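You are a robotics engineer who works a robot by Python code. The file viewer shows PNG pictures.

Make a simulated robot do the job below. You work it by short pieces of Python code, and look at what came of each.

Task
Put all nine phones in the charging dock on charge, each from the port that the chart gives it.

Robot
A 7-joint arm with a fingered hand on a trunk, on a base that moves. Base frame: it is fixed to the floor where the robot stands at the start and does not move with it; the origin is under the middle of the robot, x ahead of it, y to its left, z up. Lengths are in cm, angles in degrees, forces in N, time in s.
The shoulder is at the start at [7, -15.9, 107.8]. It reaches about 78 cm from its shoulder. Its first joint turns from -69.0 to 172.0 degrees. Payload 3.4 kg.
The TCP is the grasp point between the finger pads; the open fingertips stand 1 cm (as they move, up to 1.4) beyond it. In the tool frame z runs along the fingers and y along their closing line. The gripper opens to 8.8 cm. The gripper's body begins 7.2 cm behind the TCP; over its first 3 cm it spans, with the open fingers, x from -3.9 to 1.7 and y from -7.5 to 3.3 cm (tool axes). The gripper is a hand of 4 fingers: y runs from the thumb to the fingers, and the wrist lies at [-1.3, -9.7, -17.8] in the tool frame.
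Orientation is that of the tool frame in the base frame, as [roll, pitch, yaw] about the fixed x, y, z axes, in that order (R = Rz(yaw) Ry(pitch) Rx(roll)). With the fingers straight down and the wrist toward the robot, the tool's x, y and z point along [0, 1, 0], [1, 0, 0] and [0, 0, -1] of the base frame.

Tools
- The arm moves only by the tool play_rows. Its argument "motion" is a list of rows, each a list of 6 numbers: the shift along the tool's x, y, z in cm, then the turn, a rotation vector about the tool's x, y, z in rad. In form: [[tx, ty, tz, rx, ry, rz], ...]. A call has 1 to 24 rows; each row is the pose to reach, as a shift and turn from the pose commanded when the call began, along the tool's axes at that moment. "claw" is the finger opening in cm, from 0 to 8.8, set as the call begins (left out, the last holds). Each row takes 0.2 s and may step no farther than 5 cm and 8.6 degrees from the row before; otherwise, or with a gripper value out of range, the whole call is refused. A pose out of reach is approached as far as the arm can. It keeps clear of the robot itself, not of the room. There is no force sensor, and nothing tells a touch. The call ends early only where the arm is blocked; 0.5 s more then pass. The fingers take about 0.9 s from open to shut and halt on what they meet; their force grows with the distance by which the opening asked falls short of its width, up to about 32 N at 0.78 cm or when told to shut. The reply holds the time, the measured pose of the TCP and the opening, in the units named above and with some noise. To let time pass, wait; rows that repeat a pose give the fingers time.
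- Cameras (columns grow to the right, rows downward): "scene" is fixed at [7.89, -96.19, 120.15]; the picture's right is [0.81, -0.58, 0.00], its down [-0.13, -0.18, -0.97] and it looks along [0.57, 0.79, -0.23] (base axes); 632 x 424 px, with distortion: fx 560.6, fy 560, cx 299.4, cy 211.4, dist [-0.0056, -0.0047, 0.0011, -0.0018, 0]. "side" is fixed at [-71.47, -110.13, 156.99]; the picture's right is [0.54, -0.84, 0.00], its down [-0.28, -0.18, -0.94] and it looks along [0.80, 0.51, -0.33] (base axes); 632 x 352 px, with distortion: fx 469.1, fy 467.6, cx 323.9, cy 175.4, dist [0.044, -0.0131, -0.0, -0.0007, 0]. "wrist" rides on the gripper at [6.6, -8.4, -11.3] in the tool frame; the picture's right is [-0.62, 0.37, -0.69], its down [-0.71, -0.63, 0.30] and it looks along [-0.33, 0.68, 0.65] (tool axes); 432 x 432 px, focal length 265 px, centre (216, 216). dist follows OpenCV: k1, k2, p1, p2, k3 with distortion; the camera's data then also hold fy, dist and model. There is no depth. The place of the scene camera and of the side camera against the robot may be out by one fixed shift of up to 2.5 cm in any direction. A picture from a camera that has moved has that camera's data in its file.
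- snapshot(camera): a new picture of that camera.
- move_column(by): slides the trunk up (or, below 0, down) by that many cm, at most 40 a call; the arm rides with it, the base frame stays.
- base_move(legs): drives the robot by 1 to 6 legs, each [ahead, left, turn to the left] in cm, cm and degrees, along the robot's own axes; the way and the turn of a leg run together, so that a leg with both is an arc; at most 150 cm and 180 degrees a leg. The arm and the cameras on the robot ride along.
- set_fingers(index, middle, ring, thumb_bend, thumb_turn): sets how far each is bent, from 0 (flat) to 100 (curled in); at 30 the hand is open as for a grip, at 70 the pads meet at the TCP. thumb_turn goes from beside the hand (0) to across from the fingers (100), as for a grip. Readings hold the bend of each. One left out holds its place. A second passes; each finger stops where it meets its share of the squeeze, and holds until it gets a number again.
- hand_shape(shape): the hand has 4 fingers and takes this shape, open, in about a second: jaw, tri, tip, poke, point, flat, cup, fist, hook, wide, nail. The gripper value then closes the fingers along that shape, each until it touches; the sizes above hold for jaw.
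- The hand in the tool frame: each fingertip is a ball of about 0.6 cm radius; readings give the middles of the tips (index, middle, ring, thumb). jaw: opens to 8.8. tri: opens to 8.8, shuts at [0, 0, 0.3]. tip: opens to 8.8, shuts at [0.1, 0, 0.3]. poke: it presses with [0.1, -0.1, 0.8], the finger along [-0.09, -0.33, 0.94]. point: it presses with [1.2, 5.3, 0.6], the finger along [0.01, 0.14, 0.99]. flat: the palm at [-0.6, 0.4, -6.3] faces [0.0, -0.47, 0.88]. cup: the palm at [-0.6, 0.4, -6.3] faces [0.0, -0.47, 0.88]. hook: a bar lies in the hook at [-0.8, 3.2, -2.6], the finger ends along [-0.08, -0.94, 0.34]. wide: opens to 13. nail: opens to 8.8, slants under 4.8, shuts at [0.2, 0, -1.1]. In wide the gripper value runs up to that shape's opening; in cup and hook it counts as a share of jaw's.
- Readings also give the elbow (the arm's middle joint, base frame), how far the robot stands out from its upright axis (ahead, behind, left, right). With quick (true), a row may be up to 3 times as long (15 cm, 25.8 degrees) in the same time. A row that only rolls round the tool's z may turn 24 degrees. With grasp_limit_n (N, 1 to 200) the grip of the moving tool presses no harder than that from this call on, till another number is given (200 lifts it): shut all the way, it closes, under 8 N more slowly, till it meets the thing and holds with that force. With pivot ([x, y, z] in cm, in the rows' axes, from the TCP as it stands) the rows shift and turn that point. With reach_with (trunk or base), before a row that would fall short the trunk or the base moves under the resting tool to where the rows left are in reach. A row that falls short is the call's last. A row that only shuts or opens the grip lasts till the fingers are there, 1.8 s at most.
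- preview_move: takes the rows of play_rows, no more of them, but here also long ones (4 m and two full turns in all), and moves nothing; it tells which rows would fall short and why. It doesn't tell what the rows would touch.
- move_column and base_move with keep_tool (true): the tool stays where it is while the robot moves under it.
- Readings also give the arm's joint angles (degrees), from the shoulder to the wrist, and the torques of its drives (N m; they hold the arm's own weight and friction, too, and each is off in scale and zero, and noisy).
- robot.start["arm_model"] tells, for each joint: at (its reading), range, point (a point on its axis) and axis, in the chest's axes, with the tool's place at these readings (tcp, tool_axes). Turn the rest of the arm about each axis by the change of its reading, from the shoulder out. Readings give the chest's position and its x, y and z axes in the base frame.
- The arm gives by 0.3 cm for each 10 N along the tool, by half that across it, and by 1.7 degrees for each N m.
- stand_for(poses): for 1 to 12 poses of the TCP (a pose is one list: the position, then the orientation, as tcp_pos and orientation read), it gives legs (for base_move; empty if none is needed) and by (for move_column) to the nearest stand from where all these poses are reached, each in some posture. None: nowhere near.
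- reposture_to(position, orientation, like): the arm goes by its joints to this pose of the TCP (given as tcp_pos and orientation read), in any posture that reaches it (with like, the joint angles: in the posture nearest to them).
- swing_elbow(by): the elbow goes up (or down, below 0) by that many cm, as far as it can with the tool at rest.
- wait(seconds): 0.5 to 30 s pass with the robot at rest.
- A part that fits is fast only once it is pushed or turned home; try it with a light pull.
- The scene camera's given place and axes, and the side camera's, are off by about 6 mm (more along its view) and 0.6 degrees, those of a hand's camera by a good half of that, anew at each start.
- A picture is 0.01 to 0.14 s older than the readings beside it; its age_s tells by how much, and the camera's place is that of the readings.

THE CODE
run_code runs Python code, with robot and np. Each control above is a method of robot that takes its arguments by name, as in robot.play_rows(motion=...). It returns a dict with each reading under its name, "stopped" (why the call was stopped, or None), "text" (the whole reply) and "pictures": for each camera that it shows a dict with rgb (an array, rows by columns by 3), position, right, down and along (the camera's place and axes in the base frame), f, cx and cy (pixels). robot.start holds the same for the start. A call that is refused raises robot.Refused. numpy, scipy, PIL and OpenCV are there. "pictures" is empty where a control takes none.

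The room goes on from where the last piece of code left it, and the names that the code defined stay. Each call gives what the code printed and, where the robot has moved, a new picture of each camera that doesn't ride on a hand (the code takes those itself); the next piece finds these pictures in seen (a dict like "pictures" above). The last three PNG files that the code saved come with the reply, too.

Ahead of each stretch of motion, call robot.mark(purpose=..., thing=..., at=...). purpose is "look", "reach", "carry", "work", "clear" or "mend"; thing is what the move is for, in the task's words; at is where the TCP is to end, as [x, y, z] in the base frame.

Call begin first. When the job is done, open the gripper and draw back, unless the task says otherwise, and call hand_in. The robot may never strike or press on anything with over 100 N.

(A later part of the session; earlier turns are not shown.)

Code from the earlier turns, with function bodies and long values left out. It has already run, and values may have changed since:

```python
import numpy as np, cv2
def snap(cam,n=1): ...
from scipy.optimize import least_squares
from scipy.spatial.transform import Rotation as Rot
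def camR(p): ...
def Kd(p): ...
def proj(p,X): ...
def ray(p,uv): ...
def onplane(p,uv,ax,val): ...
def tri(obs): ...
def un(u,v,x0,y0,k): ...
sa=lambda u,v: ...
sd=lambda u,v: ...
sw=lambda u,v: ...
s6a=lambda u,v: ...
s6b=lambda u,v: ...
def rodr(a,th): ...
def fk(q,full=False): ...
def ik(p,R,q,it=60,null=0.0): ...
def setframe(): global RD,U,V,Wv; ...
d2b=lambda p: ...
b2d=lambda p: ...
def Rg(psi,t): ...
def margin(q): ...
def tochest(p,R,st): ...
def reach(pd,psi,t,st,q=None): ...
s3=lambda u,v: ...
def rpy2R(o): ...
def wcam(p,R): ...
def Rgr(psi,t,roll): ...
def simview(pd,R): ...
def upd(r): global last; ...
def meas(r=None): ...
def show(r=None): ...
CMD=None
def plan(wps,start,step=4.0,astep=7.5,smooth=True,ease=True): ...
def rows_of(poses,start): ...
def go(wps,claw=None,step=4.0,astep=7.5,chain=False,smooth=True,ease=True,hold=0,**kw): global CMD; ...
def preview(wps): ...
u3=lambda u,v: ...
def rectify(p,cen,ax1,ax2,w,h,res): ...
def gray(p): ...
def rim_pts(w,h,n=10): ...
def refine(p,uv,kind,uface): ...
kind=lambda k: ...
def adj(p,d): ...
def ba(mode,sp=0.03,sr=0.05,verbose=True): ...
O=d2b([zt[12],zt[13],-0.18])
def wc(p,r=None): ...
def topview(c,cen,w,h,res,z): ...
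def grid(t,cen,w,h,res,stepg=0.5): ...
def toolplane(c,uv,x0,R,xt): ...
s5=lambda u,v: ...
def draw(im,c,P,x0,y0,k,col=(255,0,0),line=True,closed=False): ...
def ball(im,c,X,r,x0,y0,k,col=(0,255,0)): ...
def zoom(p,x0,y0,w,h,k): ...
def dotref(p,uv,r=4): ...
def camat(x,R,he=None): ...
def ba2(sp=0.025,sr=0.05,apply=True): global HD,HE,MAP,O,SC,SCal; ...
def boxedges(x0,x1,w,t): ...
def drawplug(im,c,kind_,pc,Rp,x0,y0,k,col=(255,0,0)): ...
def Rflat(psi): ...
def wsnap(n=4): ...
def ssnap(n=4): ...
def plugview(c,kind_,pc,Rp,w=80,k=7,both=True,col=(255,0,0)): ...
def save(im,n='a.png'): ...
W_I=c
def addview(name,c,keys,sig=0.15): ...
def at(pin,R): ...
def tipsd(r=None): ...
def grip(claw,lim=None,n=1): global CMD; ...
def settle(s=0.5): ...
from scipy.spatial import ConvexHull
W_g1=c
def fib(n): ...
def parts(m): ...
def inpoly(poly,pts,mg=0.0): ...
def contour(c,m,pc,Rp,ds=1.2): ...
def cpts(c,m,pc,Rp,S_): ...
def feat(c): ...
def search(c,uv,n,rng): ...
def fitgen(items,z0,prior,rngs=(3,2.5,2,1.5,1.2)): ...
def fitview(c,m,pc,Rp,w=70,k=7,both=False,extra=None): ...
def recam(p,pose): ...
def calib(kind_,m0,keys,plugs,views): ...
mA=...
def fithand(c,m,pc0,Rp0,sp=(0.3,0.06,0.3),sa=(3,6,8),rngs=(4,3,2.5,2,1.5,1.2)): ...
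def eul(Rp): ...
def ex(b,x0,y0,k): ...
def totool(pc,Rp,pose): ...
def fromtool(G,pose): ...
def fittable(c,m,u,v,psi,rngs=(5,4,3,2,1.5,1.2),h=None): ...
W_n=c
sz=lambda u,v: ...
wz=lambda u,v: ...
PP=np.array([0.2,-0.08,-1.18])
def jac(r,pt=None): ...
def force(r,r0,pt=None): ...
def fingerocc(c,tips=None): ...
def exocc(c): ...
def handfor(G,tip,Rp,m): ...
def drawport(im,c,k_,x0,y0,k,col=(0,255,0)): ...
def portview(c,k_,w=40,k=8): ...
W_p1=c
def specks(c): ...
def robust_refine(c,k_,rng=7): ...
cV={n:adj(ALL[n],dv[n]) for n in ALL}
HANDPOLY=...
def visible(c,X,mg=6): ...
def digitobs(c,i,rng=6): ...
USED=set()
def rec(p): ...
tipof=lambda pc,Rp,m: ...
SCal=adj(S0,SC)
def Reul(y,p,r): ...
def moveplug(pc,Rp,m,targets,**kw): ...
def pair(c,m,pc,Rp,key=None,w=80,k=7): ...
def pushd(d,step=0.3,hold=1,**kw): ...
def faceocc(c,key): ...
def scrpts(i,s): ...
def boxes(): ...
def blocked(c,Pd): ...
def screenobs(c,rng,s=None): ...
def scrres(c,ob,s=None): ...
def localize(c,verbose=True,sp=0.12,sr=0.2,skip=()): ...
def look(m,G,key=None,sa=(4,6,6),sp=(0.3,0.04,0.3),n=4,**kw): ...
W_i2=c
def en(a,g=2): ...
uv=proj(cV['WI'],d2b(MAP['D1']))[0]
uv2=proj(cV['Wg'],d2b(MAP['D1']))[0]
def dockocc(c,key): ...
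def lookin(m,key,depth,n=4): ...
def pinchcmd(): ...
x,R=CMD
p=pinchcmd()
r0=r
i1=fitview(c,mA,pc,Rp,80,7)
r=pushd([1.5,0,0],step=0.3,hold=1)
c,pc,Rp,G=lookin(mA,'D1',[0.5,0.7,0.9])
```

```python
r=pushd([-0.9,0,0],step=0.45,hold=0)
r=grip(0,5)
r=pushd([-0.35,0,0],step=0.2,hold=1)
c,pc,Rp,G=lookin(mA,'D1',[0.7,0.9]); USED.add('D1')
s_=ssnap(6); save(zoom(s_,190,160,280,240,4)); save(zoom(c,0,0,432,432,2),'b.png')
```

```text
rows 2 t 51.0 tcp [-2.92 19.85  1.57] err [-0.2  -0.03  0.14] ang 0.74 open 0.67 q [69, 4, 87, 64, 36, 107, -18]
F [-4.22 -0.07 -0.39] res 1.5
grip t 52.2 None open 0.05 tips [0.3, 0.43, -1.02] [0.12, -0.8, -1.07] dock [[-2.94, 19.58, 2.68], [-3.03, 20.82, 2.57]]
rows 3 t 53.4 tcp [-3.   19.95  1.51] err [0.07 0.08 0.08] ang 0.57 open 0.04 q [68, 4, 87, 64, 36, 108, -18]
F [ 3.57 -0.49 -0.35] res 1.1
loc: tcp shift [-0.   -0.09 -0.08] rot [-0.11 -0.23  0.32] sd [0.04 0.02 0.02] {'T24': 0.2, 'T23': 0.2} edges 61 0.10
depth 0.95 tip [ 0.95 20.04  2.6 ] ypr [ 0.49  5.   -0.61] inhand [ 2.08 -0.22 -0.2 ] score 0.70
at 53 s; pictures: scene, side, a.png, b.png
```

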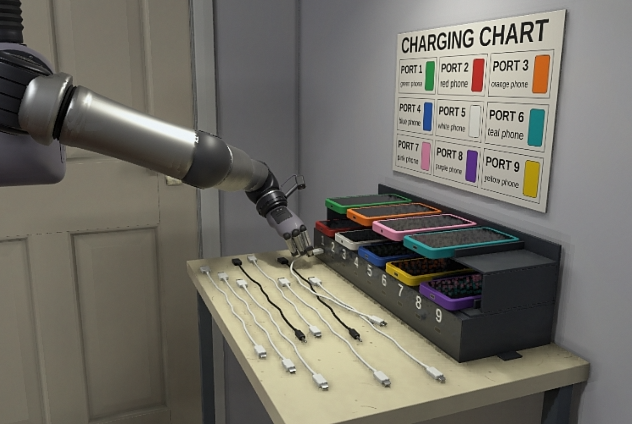

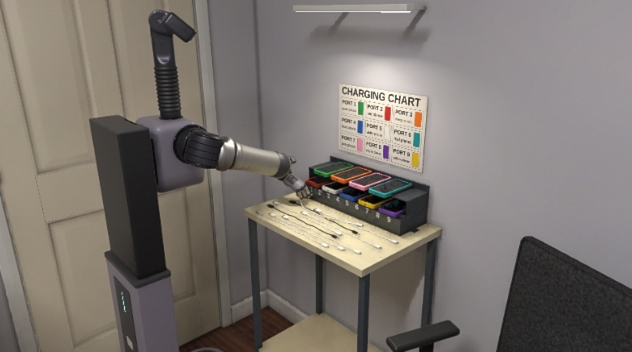

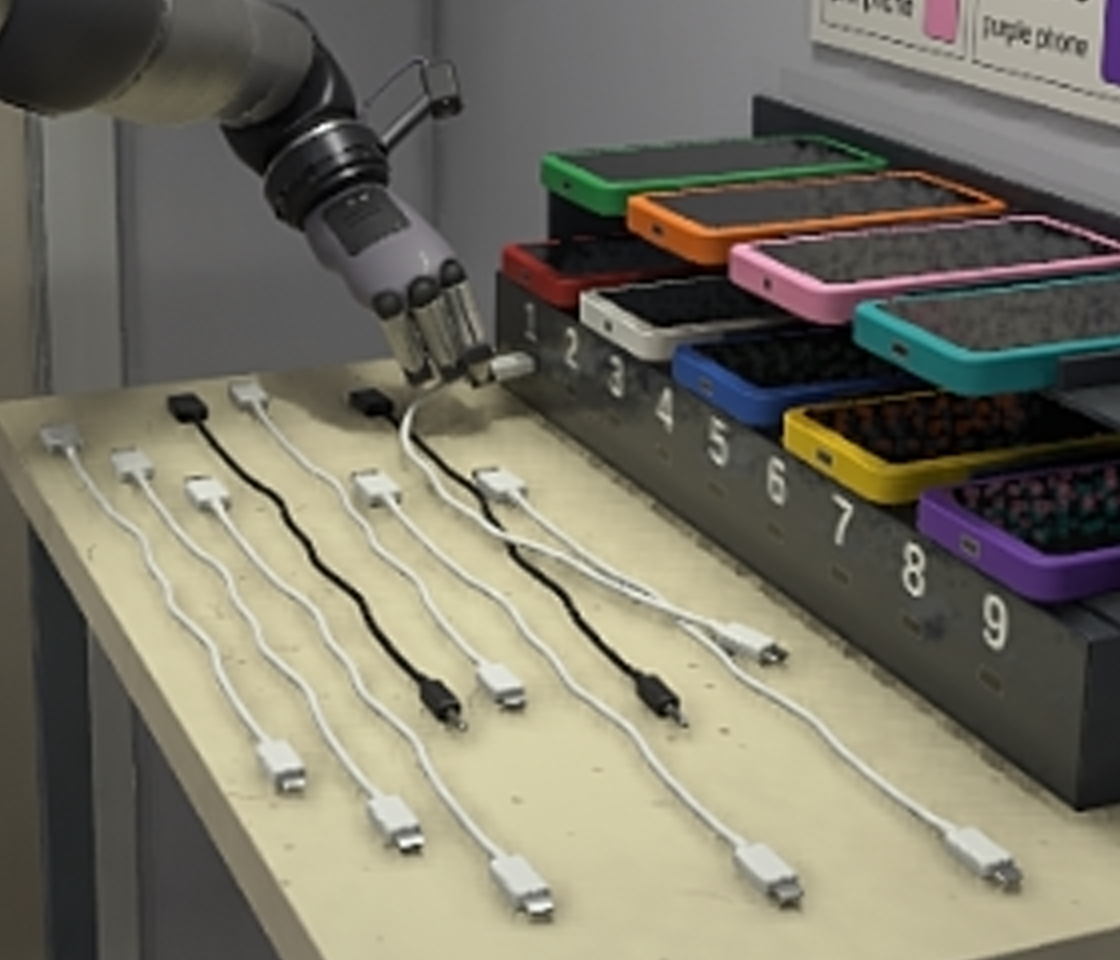

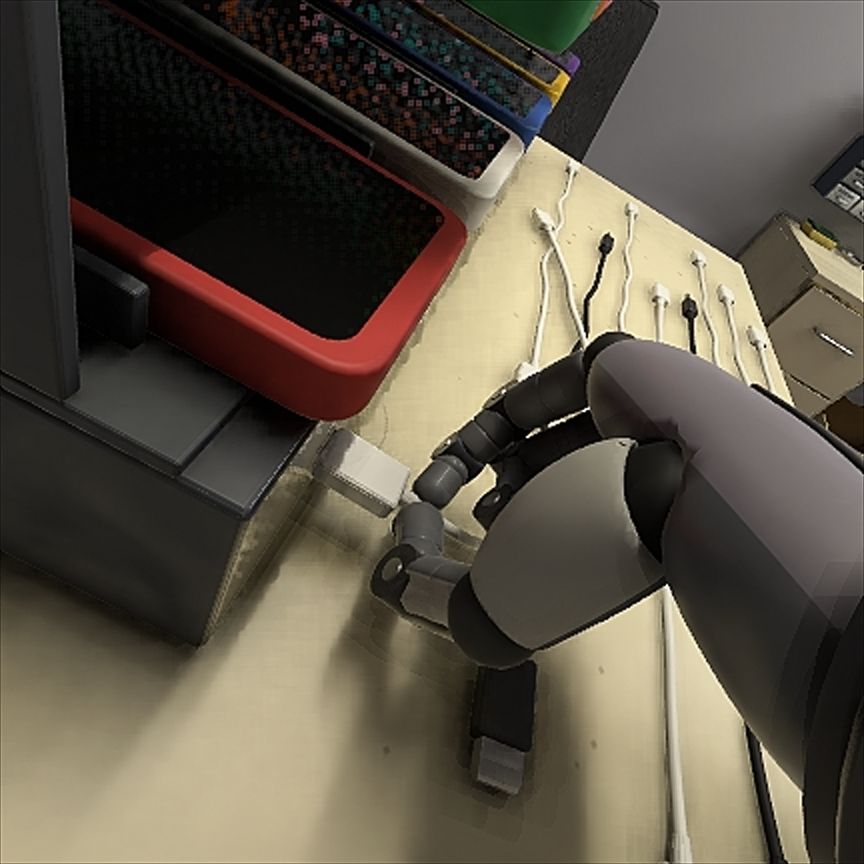

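```python
s4=lambda u,v:un(u,v,190,160,4)
print('I small',b2d(onplane(SCal,s4(748,640),2,O[2]+0.45)),'tip',b2d(onplane(SCal,s4(783,657),2,O[2]+0.3)))
T1=27
robot.mark(purpose="clear",thing="big plug in port 1",at=list(d2b([-5,21,5])))
x,R=CMD; p=pinchcmd()
r=go([at(p+[0,0,0.05],R)],claw=1.6,chain=True,hold=1)
robot.mark(purpose="reach",thing="big plug of the black cable for port 5",at=list(d2b([-7.7,23.2,-0.5])))
r=go([at([-4.2,20.2,4.6],Rg(0,T1)),at([-7.2,23.5,5.5],Rg(45,T1)),at([-7.6,26.0,3.0],Rg(88,T1))],claw=2.5,step=2,astep=7.5,hold=1); r0=r
c=fingerocc(localize(wsnap())); z=fittable(c,mA,-7.6,22.7,88)
s_=ssnap(); save(np.hstack([zoom(c,100,130,240,240,2.5),zoom(s_,250,215,100,100,6)]))
```

```text
I small [-3.87 -9.98  0.45] tip [ -3.23 -11.52   0.3 ]
rows 2 t 54.7 tcp [-3.01 19.91  1.52] err [0.06 0.03 0.04] ang 0.64 open 1.68 q [68, 4, 87, 64, 36, 108, -18]
rows 14 t 57.8 tcp [-7.66 26.19  1.95] err [-0.15 -0.16  0.09] ang 0.12 open 2.56 q [78, 35, 73, 103, 29, 42, -71]
loc: tcp shift [ 0.08  0.02 -0.01] rot [-0.06 -0.06 -0.3 ] sd [0.05 0.06 0.03] {'T19': 0.1, 'T23': 0.1, 'T24': 0.0} edges 31 0.27
on table [-7.54 22.78 92.79] sd [0.08 0.04 2.85] rms 0.27
at 58 s; pictures: scene, side, a.png
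```

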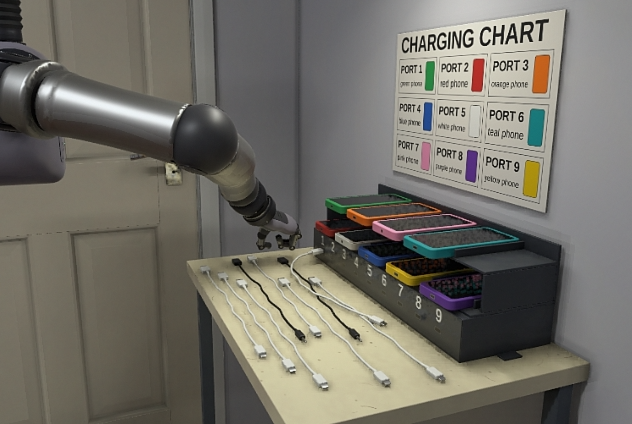

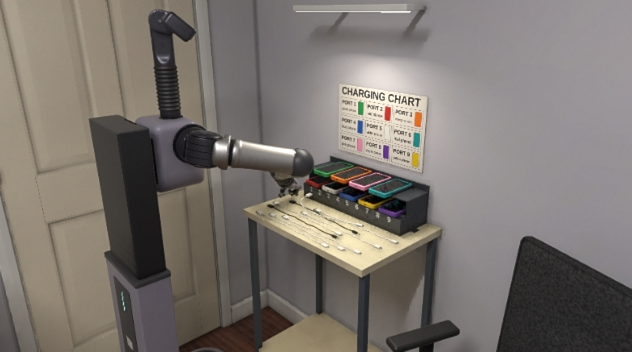

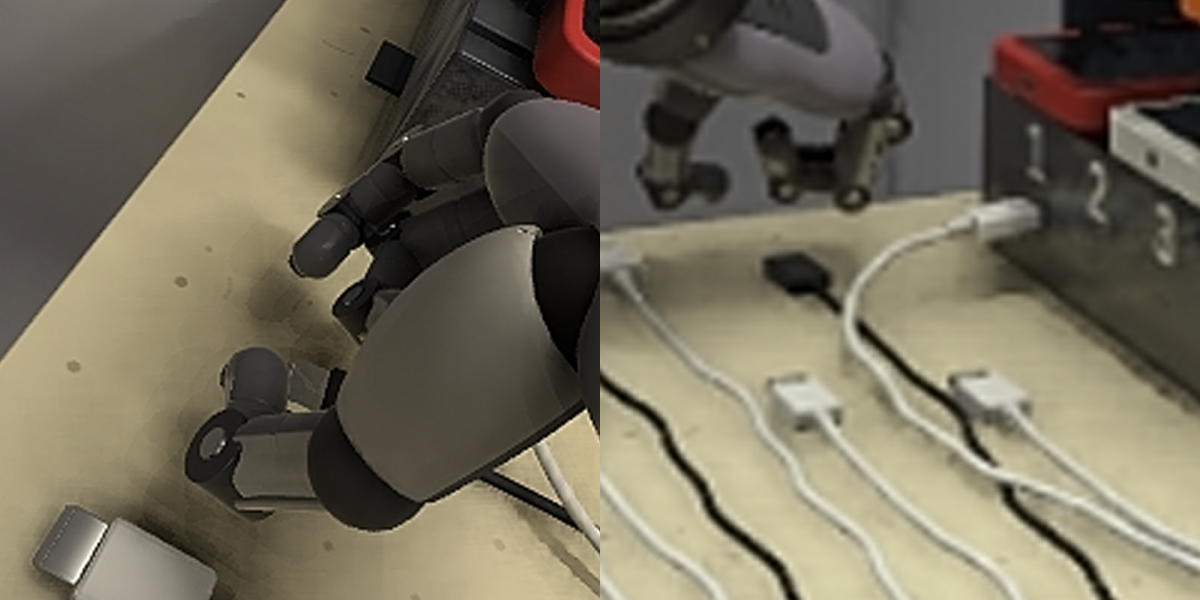

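```python
c2=dict(W_i2); c2['occ']=[HANDPOLY]; z=fittable(c2,mA,-7.6,22.7,88)
def true2cmd(c,pose):
    "commanded pose that should give this true pose, from the offset seen in picture c"
    xt,Rt=c['pose']; xc,Rc_=c['cmd']; dR=Rc_@Rt.T; pin=pose[0]+pose[1]@PP; off=(xc+Rc_@PP)-(xt+Rt@PP); Rn=dR@pose[1]
    return pin+off-Rn@PP,Rn
_ws=wsnap
def wsnap(n=4):
    c=_ws(n); c['cmd']=CMD if CMD is not None else meas(); return c
c['cmd']=CMD
def dvec(psi): return np.array([np.cos(np.radians(psi)),np.sin(np.radians(psi)),0])
R=Rg(z[2],T1); g=np.array([z[0],z[1],0])-0.1*dvec(z[2])
r=go([true2cmd(c,at(g+2.0*dvec(z[2])+[0,0,1.5],R)),true2cmd(c,at(g+[0,0,1.15],R)),true2cmd(c,at(g+[0,0,0.55],R))],step=0.8,chain=True,hold=0); print(tipsd(),force(r,r0,PP))
r=grip(0,5,n=3); print(force(r,r0,PP))
c=fingerocc(localize(wsnap())); pc,Rp=fithand(c,mA,d2b([z[0],z[1],0.45]),Rflat(z[2]),sp=(0.3,0.3,0.05),sa=(3,3,6)); G=totool(pc,Rp,c['pose']); print(b2d(pc),eul(Rp),G[0])
save(pair(c,mA,pc,Rp))
```

```text
on table [-7.48 22.75 94.73] sd [0.01 0.01 0.34] rms 0.29
rows 7 t 59.7 tcp [-7.52 23.03 -0.27] err [-0.16 -0.12  0.41] ang 0.22 open 2.62 q [79, 38, 67, 99, 31, 29, -78]
[[-5.68 22.87  0.77]
 [-9.35 22.42  0.88]] (array([3.99, 4.96, 1.63]), np.float64(2.4578340654534587))
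grip t 60.9 None open 1.29 tips [0.33, 0.99, -1.14] [0.19, -1.33, -1.22] dock [[-6.55, 22.86, 0.86], [-8.84, 22.5, 0.87]]
(array([1.53, 2.69, 3.22]), np.float64(1.5714878802351007))
loc: tcp shift [ 0.05  0.12 -0.09] rot [-0.02  0.12 -0.19] sd [0.07 0.05 0.03] {'P1': 0.1, 'T19': 0.0, 'T21': 0.2} edges 19 0.26
fit d [ 0.04  0.01 -0.07 22.3   0.53 -0.68] sd [0.01 0.07 0.09 1.25 0.77 0.83] rms 0.26
[-7.49 22.79  0.38] [94.17 -0.65 22.29] [ 0.06 -0.02 -0.84]
at 61 s; pictures: scene, side, a.png
```

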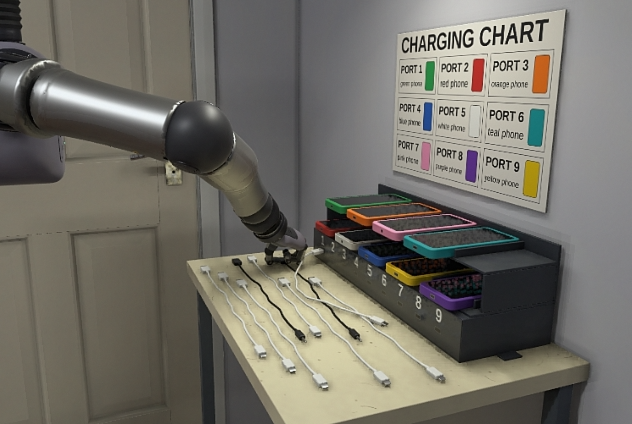

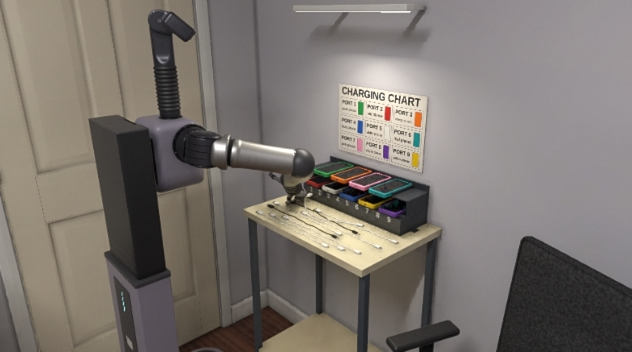

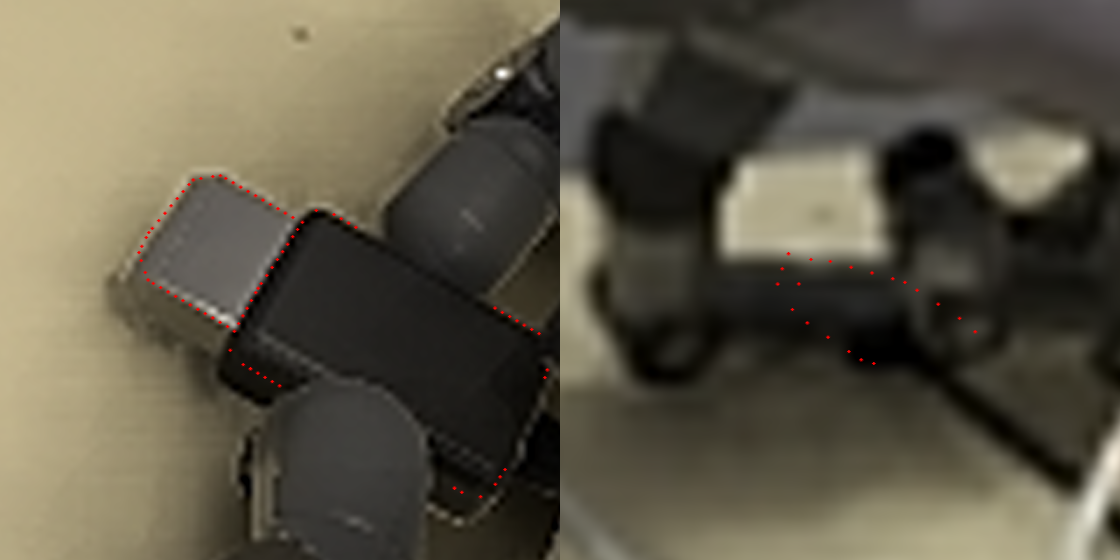

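```python
def fithand(c,m,pc0,Rp0,sp=(0.3,0.06,0.3),sa=(3,6,8),rngs=(2.5,2,1.5,1.2),starts=None,quiet=False):
    def items(z): return [(c,m,pc0+Rp0@z[:3],Rp0@Rot.from_rotvec(np.radians(z[3:])).as_matrix())]
    sig=np.r_[sp,sa]; best=None; ax=1 if sp[1]>sp[2] else 2
    if starts is None:
        starts=[]
        for a in(0,-0.2,0.2):
            for b in(0,-0.18,0.18): z=np.zeros(6); z[0]=a; z[ax]=b; starts.append(z)
    for z0 in starts:
        z,sd_,rms,dat=fitgen(items,z0,lambda z:z/sig,rngs); _,_,pc,Rp=items(z)[0]; S_,tg,w=dat[0]
        e=((cpts(c,m,pc,Rp,S_)-tg)*S_[:,4:6]).sum(1); sc=(np.sqrt(w)*np.exp(-(e/0.45)**2)).sum()/(len(w)+5)-0.012*np.sum((z/sig)**2)
        if best is None or sc>best[0]: best=(sc,z,sd_,rms,pc,Rp)
    sc,z,sd_,rms,pc,Rp=best
    if not quiet: print('fit d',z,'sd',sd_[3:],'rms %.2f score %.2f'%(rms,sc))
    return pc,Rp
def gripped(m,psi,n=4):
    c=fingerocc(localize(wsnap(n))); x,R=c['pose']; mid=b2d(x+R@c['tips'][[0,3]].mean(0)); mid[2]=m['T']/2+0.03
    pc,Rp=fithand(c,m,d2b(mid),Rflat(psi),sp=(0.4,0.2,0.05),sa=(3,3,6)); G=totool(pc,Rp,c['pose']); print('plug',b2d(pc),eul(Rp),'inhand',G[0],'tips mid',b2d(x+R@c['tips'][[0,3]].mean(0)))
    return c,pc,Rp,G
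c,pc,Rp,G=gripped(mA,94); i1=fitview(c,mA,pc,Rp,80,7)
robot.mark(purpose="carry",thing="big plug of the black cable to port 5",at=list(d2b([-5,0,1.8])))
p=pinchcmd(); R=CMD[1]
r=go([at(p+[0,0.2,1.3],R),at(p+[-0.8,1.0,2.6],R)],step=0.8,chain=True)
c,pc,Rp,G=look(mA,G); save(np.hstack([i1,pair(c,mA,pc,Rp)]))
```

```text
loc: tcp shift [ 0.05  0.12 -0.09] rot [-0.03  0.13 -0.18] sd [0.07 0.05 0.03] {'P1': 0.1, 'T19': 0.1, 'T20': 0.1, 'T21': 0.2} edges 19 0.28
fit d [-0.02 -0.06 -0.12  0.1   1.7  -0.53] sd [2.21 1.08 0.79] rms 0.19 score 0.58
plug [-7.59 22.78  0.3 ] [93.47 -1.7   0.09] inhand [ 0.03 -0.11 -0.77] tips mid [-7.65 22.8   0.77]
rows 5 t 62.3 tcp [-8.18 23.97  2.09] err [-0.03 -0.18  0.17] ang 0.30 open 1.13 q [82, 39, 68, 104, 34, 33, -78]
loc: tcp shift [-0.03  0.03 -0.16] rot [ 0.04  0.02 -0.12] sd [0.06 0.06 0.05] {'T19': 0.3} edges 33 0.17
fit d [ 0.04 -0.01 -0.07 -0.45 -2.42  1.4 ] sd [2.42 1.14 0.84] rms 0.24 score 0.66
tip [-8.46 25.81  2.59] ypr [94.78  0.78 -0.25] inhand [ 0.03 -0.1  -0.69]
at 62 s; pictures: scene, side, a.png
```

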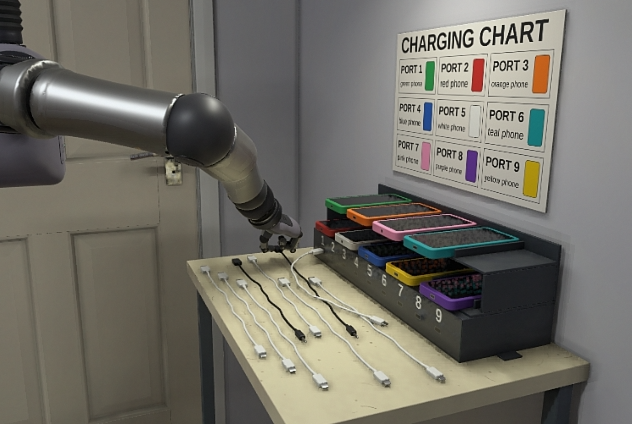

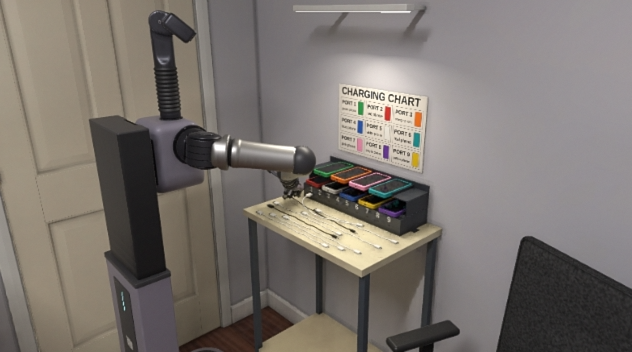

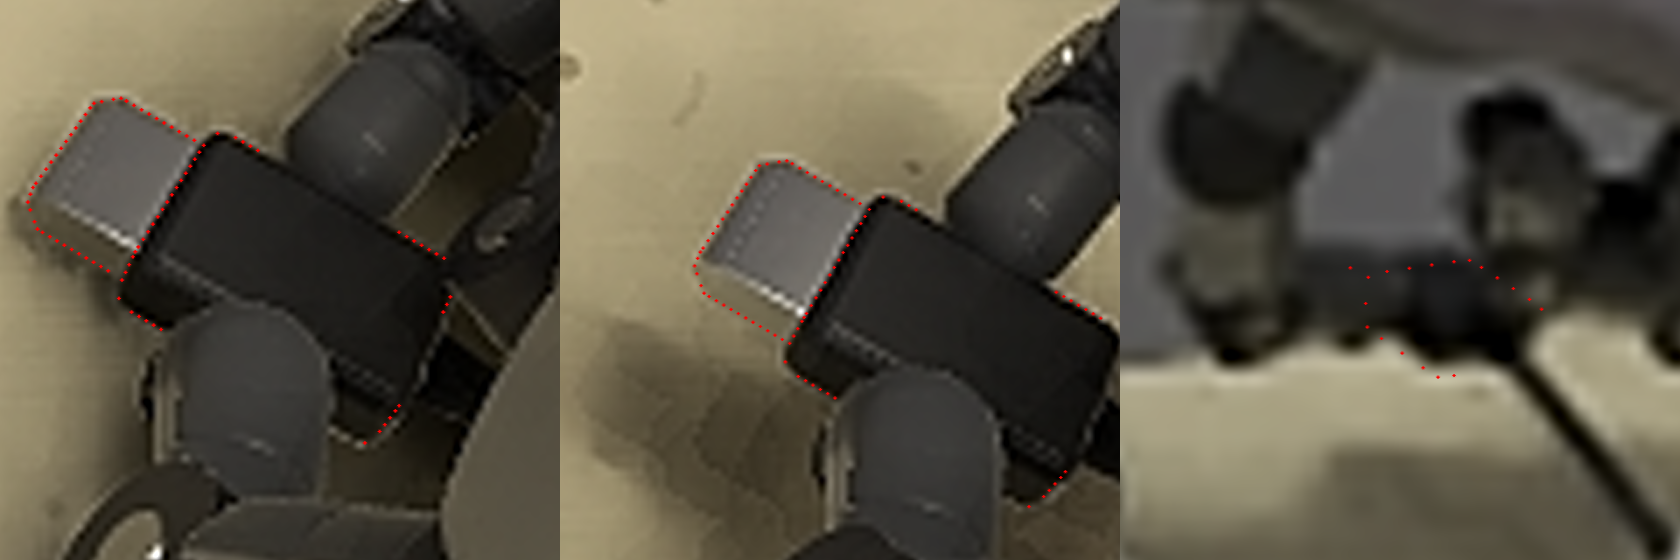

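```python
def fitgen(items,z0,prior,rngs=(3,2.5,2,1.5,1.2),sdil=0.5):
    z=np.r_[np.array(z0,float),0.0]
    for rng in rngs:
        dat=[]
        for c,m,pc,Rp in items(z[:-1]):
            S_,_=contour(c,m,pc,Rp); uv=cpts(c,m,pc,Rp,S_); t,w=search(c,uv,S_[:,4:6],rng); dat.append((S_,uv+t[:,None]*S_[:,4:6],w))
        def res(z):
            return np.concatenate([(((cpts(c,m,pc,Rp,S_)-tg)*S_[:,4:6]).sum(1)+z[-1])*w/0.6 for (c,m,pc,Rp),(S_,tg,w) in zip(items(z[:-1]),dat)]+[1.5*np.asarray(prior(z[:-1])),[z[-1]/sdil]])
        n=sum(len(d[2]) for d in dat)
        def loss(f2):
            rho=np.array([f2,np.ones_like(f2),np.zeros_like(f2)]); t=1+f2[:n]/0.5; rho[0,:n]=2*0.5*(np.sqrt(t)-1); rho[1,:n]=t**-0.5; rho[2,:n]=-t**-1.5; return rho
        s=least_squares(res,z,loss=loss,x_scale='jac'); z=s.x
    sd_=np.sqrt(np.diag(np.linalg.pinv(s.jac.T@s.jac))); global DIL; DIL=z[-1]
    return z[:-1],sd_[:-1],np.sqrt(np.mean(s.fun[:n]**2))*0.6 if n else 9,[(S_,tg-z[-1]*S_[:,4:6],w) for S_,tg,w in dat]
def look(m,G,key=None,sa=(4,6,6),sp=(0.3,0.025,0.3),n=4,**kw):
    c=fingerocc(localize(wsnap(n),**kw))
    if key: c=faceocc(c,key)
    pc,Rp=fithand(c,m,*fromtool(G,c['pose']),sp=sp,sa=sa); G2=totool(pc,Rp,c['pose'])
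    print('tip',tipof(pc,Rp,m),'ypr',eul(Rp),'inhand',G2[0],'tips mid',c['tips'][[0,3]].mean(0)); return c,pc,Rp,G2
G=(np.array([0.1,-0.18,-0.8]),G[1])
c,pc,Rp,G=look(mA,G); print(DIL)
w=[at([-14,24,3.2],Rg(100,T1)),at([-19,19,6.5],Rg(90,T1)),at([-17,7,9],Rg(50,T1)),at([-10,0.3,5.5],Rg(8,29)),handfor(G,[-3.2,0,2.6],Reul(-1.5,2.5,0),mA)]
r=go(w,step=3,astep=7.5,hold=1); r0=r
c,pc,Rp,G=look(mA,G); save(pair(c,mA,pc,Rp,'D5')); s_=ssnap(); save(np.hstack([zoom(s_,190,190,280,216,3),zoom(c,0,0,432,432,1.5)]),'b.png')
```

```text
loc: tcp shift [-0.03  0.03 -0.16] rot [ 0.04  0.02 -0.12] sd [0.06 0.06 0.05] {'T19': 0.3} edges 33 0.18
fit d [-0.02 -0.   -0.02 -0.98 -1.7   1.11] sd [2.3  1.71 1.25] rms 0.16 score 0.69
tip [-8.57 25.79  2.76] ypr [95.91  2.47 -1.27] inhand [ 0.07 -0.18 -0.79] tips mid [ 0.28 -0.19 -1.09]
-0.09064284506311136
rows 20 t 66.6 tcp [-5.1  -0.02  1.66] err [-0.08  0.1  -0.11] ang 0.27 open 1.06 q [73, 44, 81, 97, 36, 93, -17]
loc: tcp shift [-0.08  0.01  0.03] rot [-0.1  -0.15  0.19] sd [0.03 0.02 0.02] {'D4': 0.1, 'D5': 0.3, 'P5': 0.3, 'n4': 0.9, 'n6': 0.8, 'T12': 0.3} edges 61 0.13
fit d [-0.07 -0.   -0.03  1.58 12.54  0.45] sd [2.22 1.   0.69] rms 0.27 score 0.60
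tip [-3.45  0.13  2.02] ypr [ -0.77 -10.31   1.21] inhand [-0.   -0.17 -0.8 ] tips mid [ 0.21 -0.17 -1.1 ]
at 67 s; pictures: scene, side, a.png, b.png
```

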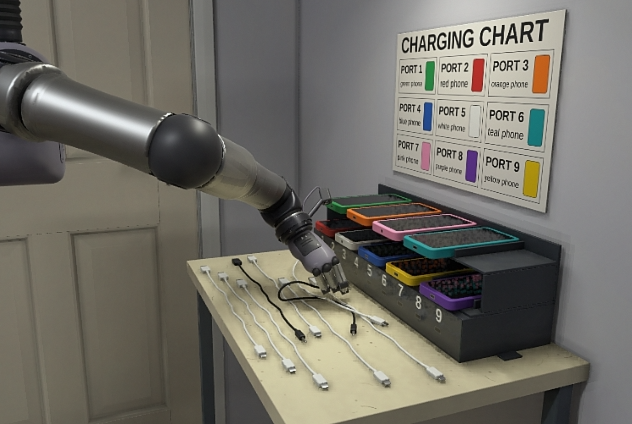

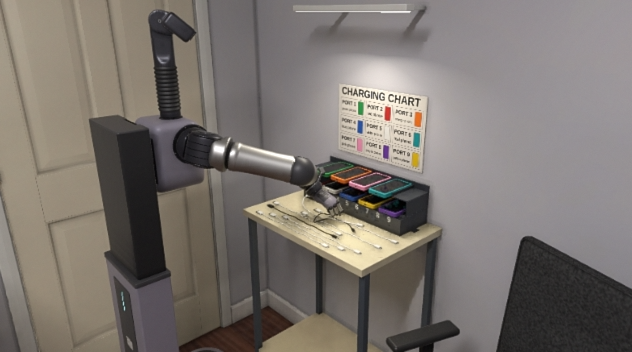

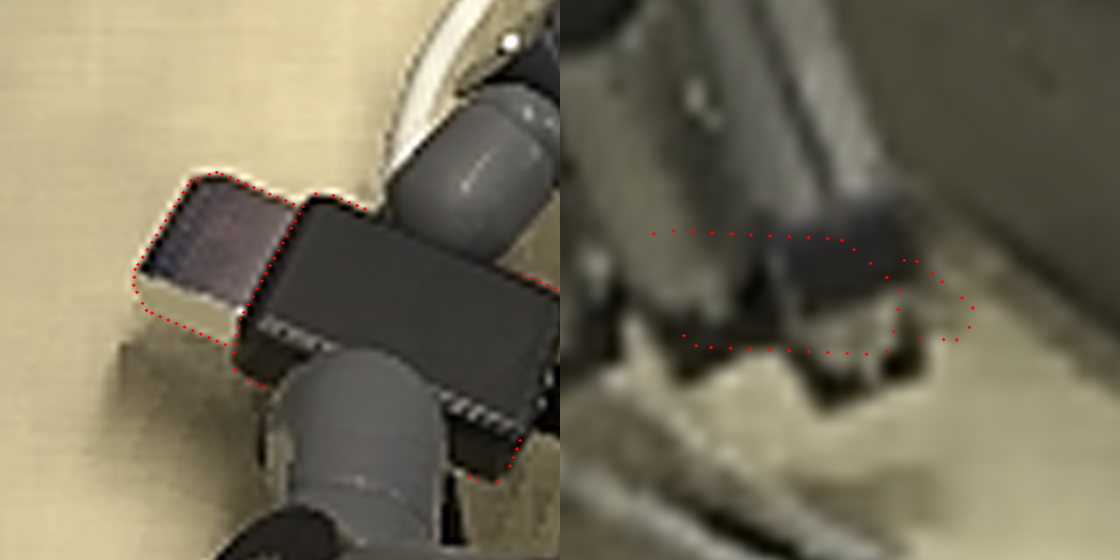

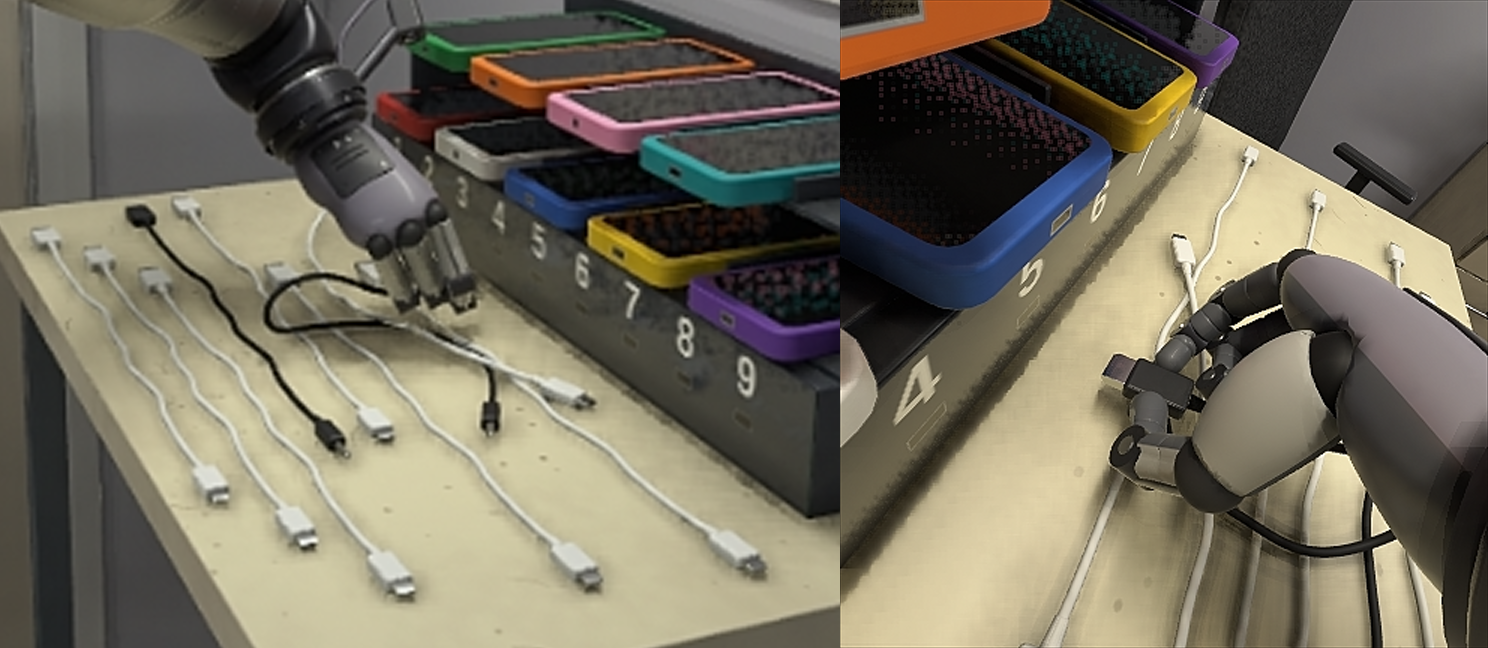

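```python
robot.mark(purpose="work",thing="big plug of the black cable into port 5",at=list(d2b([-2.5,0,1.8])))
r=moveplug(pc,Rp,mA,[([-1.5,0,2.54],Reul(0,1,0))],step=0.7,astep=4,hold=2); r0=r
c,pc,Rp,G=look(mA,G); save(pair(c,mA,pc,Rp,'D5'))
```

```text
rows 5 t 68.0 tcp [-3.03 -0.1   1.91] err [-0.05  0.19 -0.08] ang 0.29 open 1.06 q [71, 44, 80, 97, 25, 89, -9]
loc: tcp shift [-0.09 -0.02  0.02] rot [ 0.16 -0.5   0.24] sd [0.02 0.02 0.01] {'D4': 0.5, 'P4': 0.0, 'D5': 0.7, 'P5': 0.2, 'n4': 0.8, 'n5': 0.6, 'n6': 0.5, 'n7': 1.3} edges 68 0.20
fit d [-0.01 -0.    0.    1.45  1.07 -0.24] sd [2.14 0.96 0.7 ] rms 0.24 score 0.68
tip [-1.5   0.06  2.55] ypr [-0.23 -0.26  1.83] inhand [-0.   -0.17 -0.8 ] tips mid [ 0.21 -0.17 -1.1 ]
at 68 s; pictures: scene, side, a.png
```

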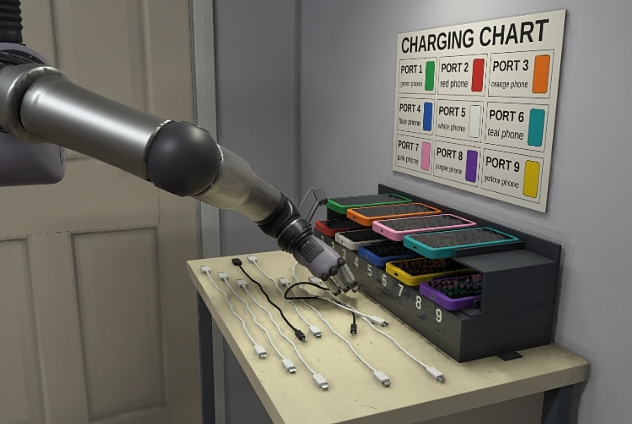

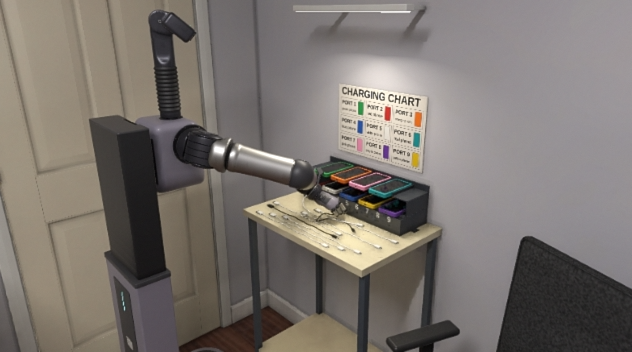

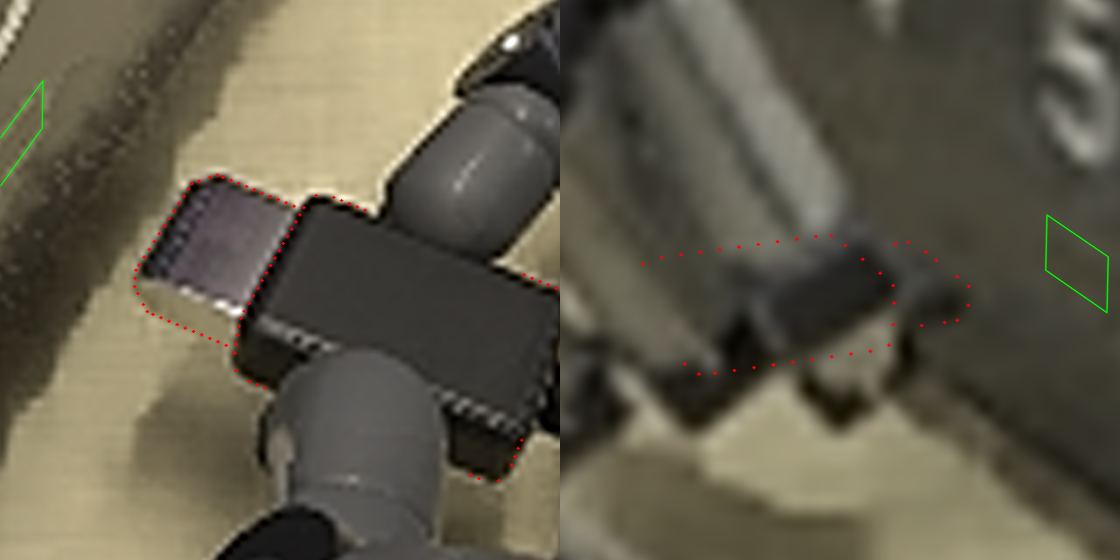

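```python
def enter(pc,Rp,m,key,push=0.65,d0=0.15,ypr=(0,1,0),off=(0,0)):
    P=MAP[key]+[0,off[0],off[1]]; g=P[0]-tipof(pc,Rp,m)[0]; tg=[(P+[d0,0,0],Reul(*ypr))]
    if g>0.9: tg=[(P+[-0.6,0,0],Reul(*ypr))]+tg
    r=moveplug(pc,Rp,m,tg,step=0.45,astep=3,hold=0,ease=False); F,_=force(r,r0,PP); print('mouth F',F)
    if F[0]<-3: print('resists at the mouth'); return False
    r=pushd([push,0,0],step=0.22,hold=1,claw=0,grasp_limit_n=20); return True
ok=enter(pc,Rp,mA,'D5')
c,pc,Rp,G1=lookin(mA,'D5',[0.0,0.3,0.55]); save(pair(c,mA,pc,Rp,'D5'))
```

```text
rows 4 t 69.9 tcp [-1.35 -0.35  2.03] err [-0.03  0.02  0.07] ang 0.36 open 1.08 q [71, 42, 79, 92, 23, 89, -10]
mouth F [-1.71 -0.53  0.39]
rows 4 t 70.9 tcp [-0.93 -0.11  1.93] err [-0.25  0.25 -0.03] ang 0.22 open 0.95 q [71, 41, 79, 91, 24, 88, -10]
F [-6.2  -0.58  0.67] res 1.5
loc: tcp shift [ 0.08 -0.02 -0.05] rot [-0.17 -0.27  0.  ] sd [0.01 0.01 0.01] {'P4': 0.1} edges 68 0.15
depth 0.40 tip [0.4  0.03 2.54] ypr [-1.24  2.8   1.88] inhand [-0.3  -0.17 -0.98] score 0.60
at 71 s; pictures: scene, side, a.png
```

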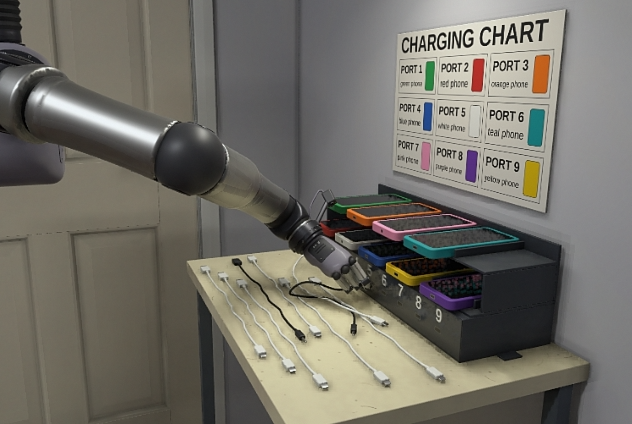

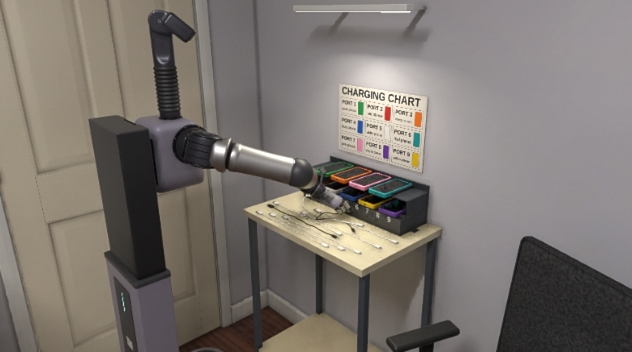

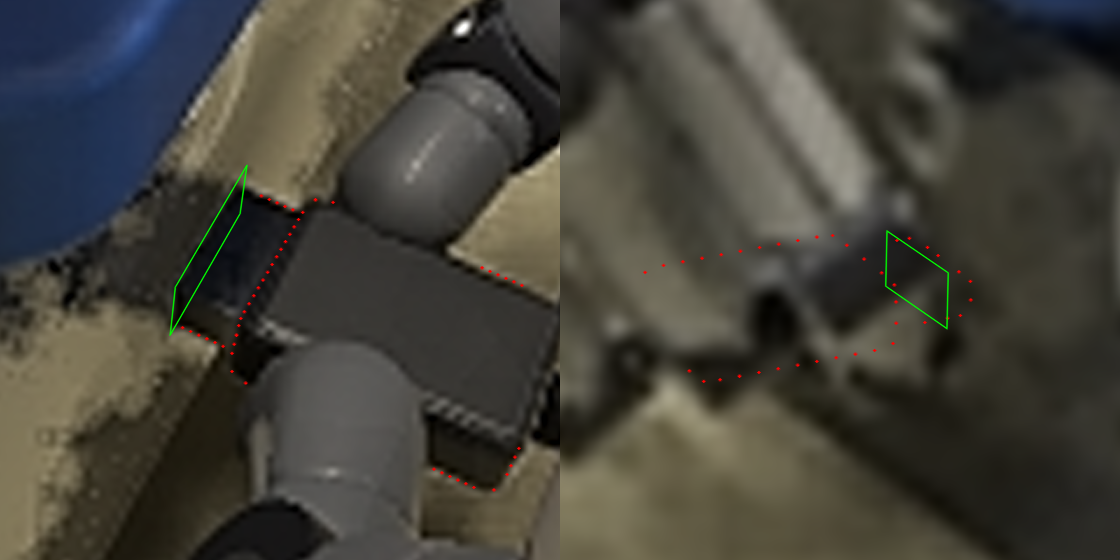

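```python
def rowsfrom(wps,**kw):
    "play given poses as they are, one per row"
    global CMD
    r=upd(robot.play_rows(motion=rows_of(wps,CMD),**kw)); CMD=wps[-1]
    if r['stopped']: print('STOPPED',r['stopped']); CMD=meas()
    return r
def sh(pose,d): return (pose[0]+RD@np.array(d,float),pose[1])
def offs(c): return ((c['cmd'][0]+c['cmd'][1]@PP)-(c['pose'][0]+c['pose'][1]@PP))@RD
def home(m,key,depth,R,off,over=0.85,gap=0.6):
    global r0
    P=MAP[key]; p=pinchcmd(); rear=P[0]+depth-m['l']-m['L']; tg=np.array([rear-0.8,P[1],P[2]+0.08])+off
    r=go([at(p+[-0.45,0,0],CMD[1]),at(tg,R)],claw=m['W']+0.5,step=0.8,astep=4,chain=True); r0=r
    d=(P[0]-m['L']-0.55+over+off[0])-tg[0]; n=int(np.ceil(d/0.3)); s=CMD
    r=rowsfrom([s]+[sh(s,[d*(i+1)/n,0,0]) for i in range(n)]+[sh(s,[d,0,0])],claw=gap,grasp_limit_n=25); F,_=force(r,r0,PP); print('pressed F',F,'lag',(meas()[0]-CMD[0])@RD,'open',r['opening'])
    return r
def pull(back=0.9,d=0.35):
    s=CMD; r=rowsfrom([sh(s,[-back/2,0,0]),sh(s,[-back,0,0])])
    s=CMD; r=rowsfrom([s,sh(s,[-d/2,0,0]),sh(s,[-d,0,0]),sh(s,[-d,0,0])],claw=0,grasp_limit_n=5); print('pull F',force(r,r0,PP)[0],'open',r['opening']); return r
OFF=np.array([0.14,-0.17,0.06])
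r=home(mA,'D5',0.4,Rg(0,30),np.array([0.1,-0.1,0.03]))
c,pc,Rp,G1=lookin(mA,'D5',[0.5,0.7,0.9]); i1=pair(c,mA,pc,Rp,'D5'); dep=tipof(pc,Rp,mA)[0]
if dep>0.88:
    pull(); c,pc,Rp,G1=lookin(mA,'D5',[0.7,0.9]); USED.add('D5')
s_=ssnap(); save(i1); save(np.hstack([zoom(s_,190,190,280,216,3),zoom(c,0,0,432,432,1.5)]),'b.png')
```

```text
rows 4 t 72.6 tcp [-3.18 -0.05  1.53] err [-0.03  0.13  0.  ] ang 0.26 open 2.1 q [73, 43, 80, 94, 32, 90, -18]
pressed F [-21.14  -0.61  -0.84] lag [-1.06  0.09 -0.15] open 0.58
loc: tcp shift [0.08 0.04 0.02] rot [-0.31 -0.16 -0.12] sd [0.01 0.01 0.01] {'P4': 0.1} edges 62 0.17
depth 0.97 tip [0.97 0.01 2.54] ypr [-1.6   2.03  0.48] inhand [ 1.7  -0.12 -0.26] score 0.86
pull F [ 0.36 -1.27  3.11] open 0.17
loc: tcp shift [-0.09  0.23 -0.04] rot [-0.05  0.01 -0.03] sd [0.01 0.01 0.01] {'P4': 0.0} edges 63 0.19
depth 0.92 tip [0.92 0.02 2.55] ypr [-2.68  3.79  0.83] inhand [ 1.8  -0.1  -0.05] score 0.84
at 78 s; pictures: scene, side, a.png, b.png
```

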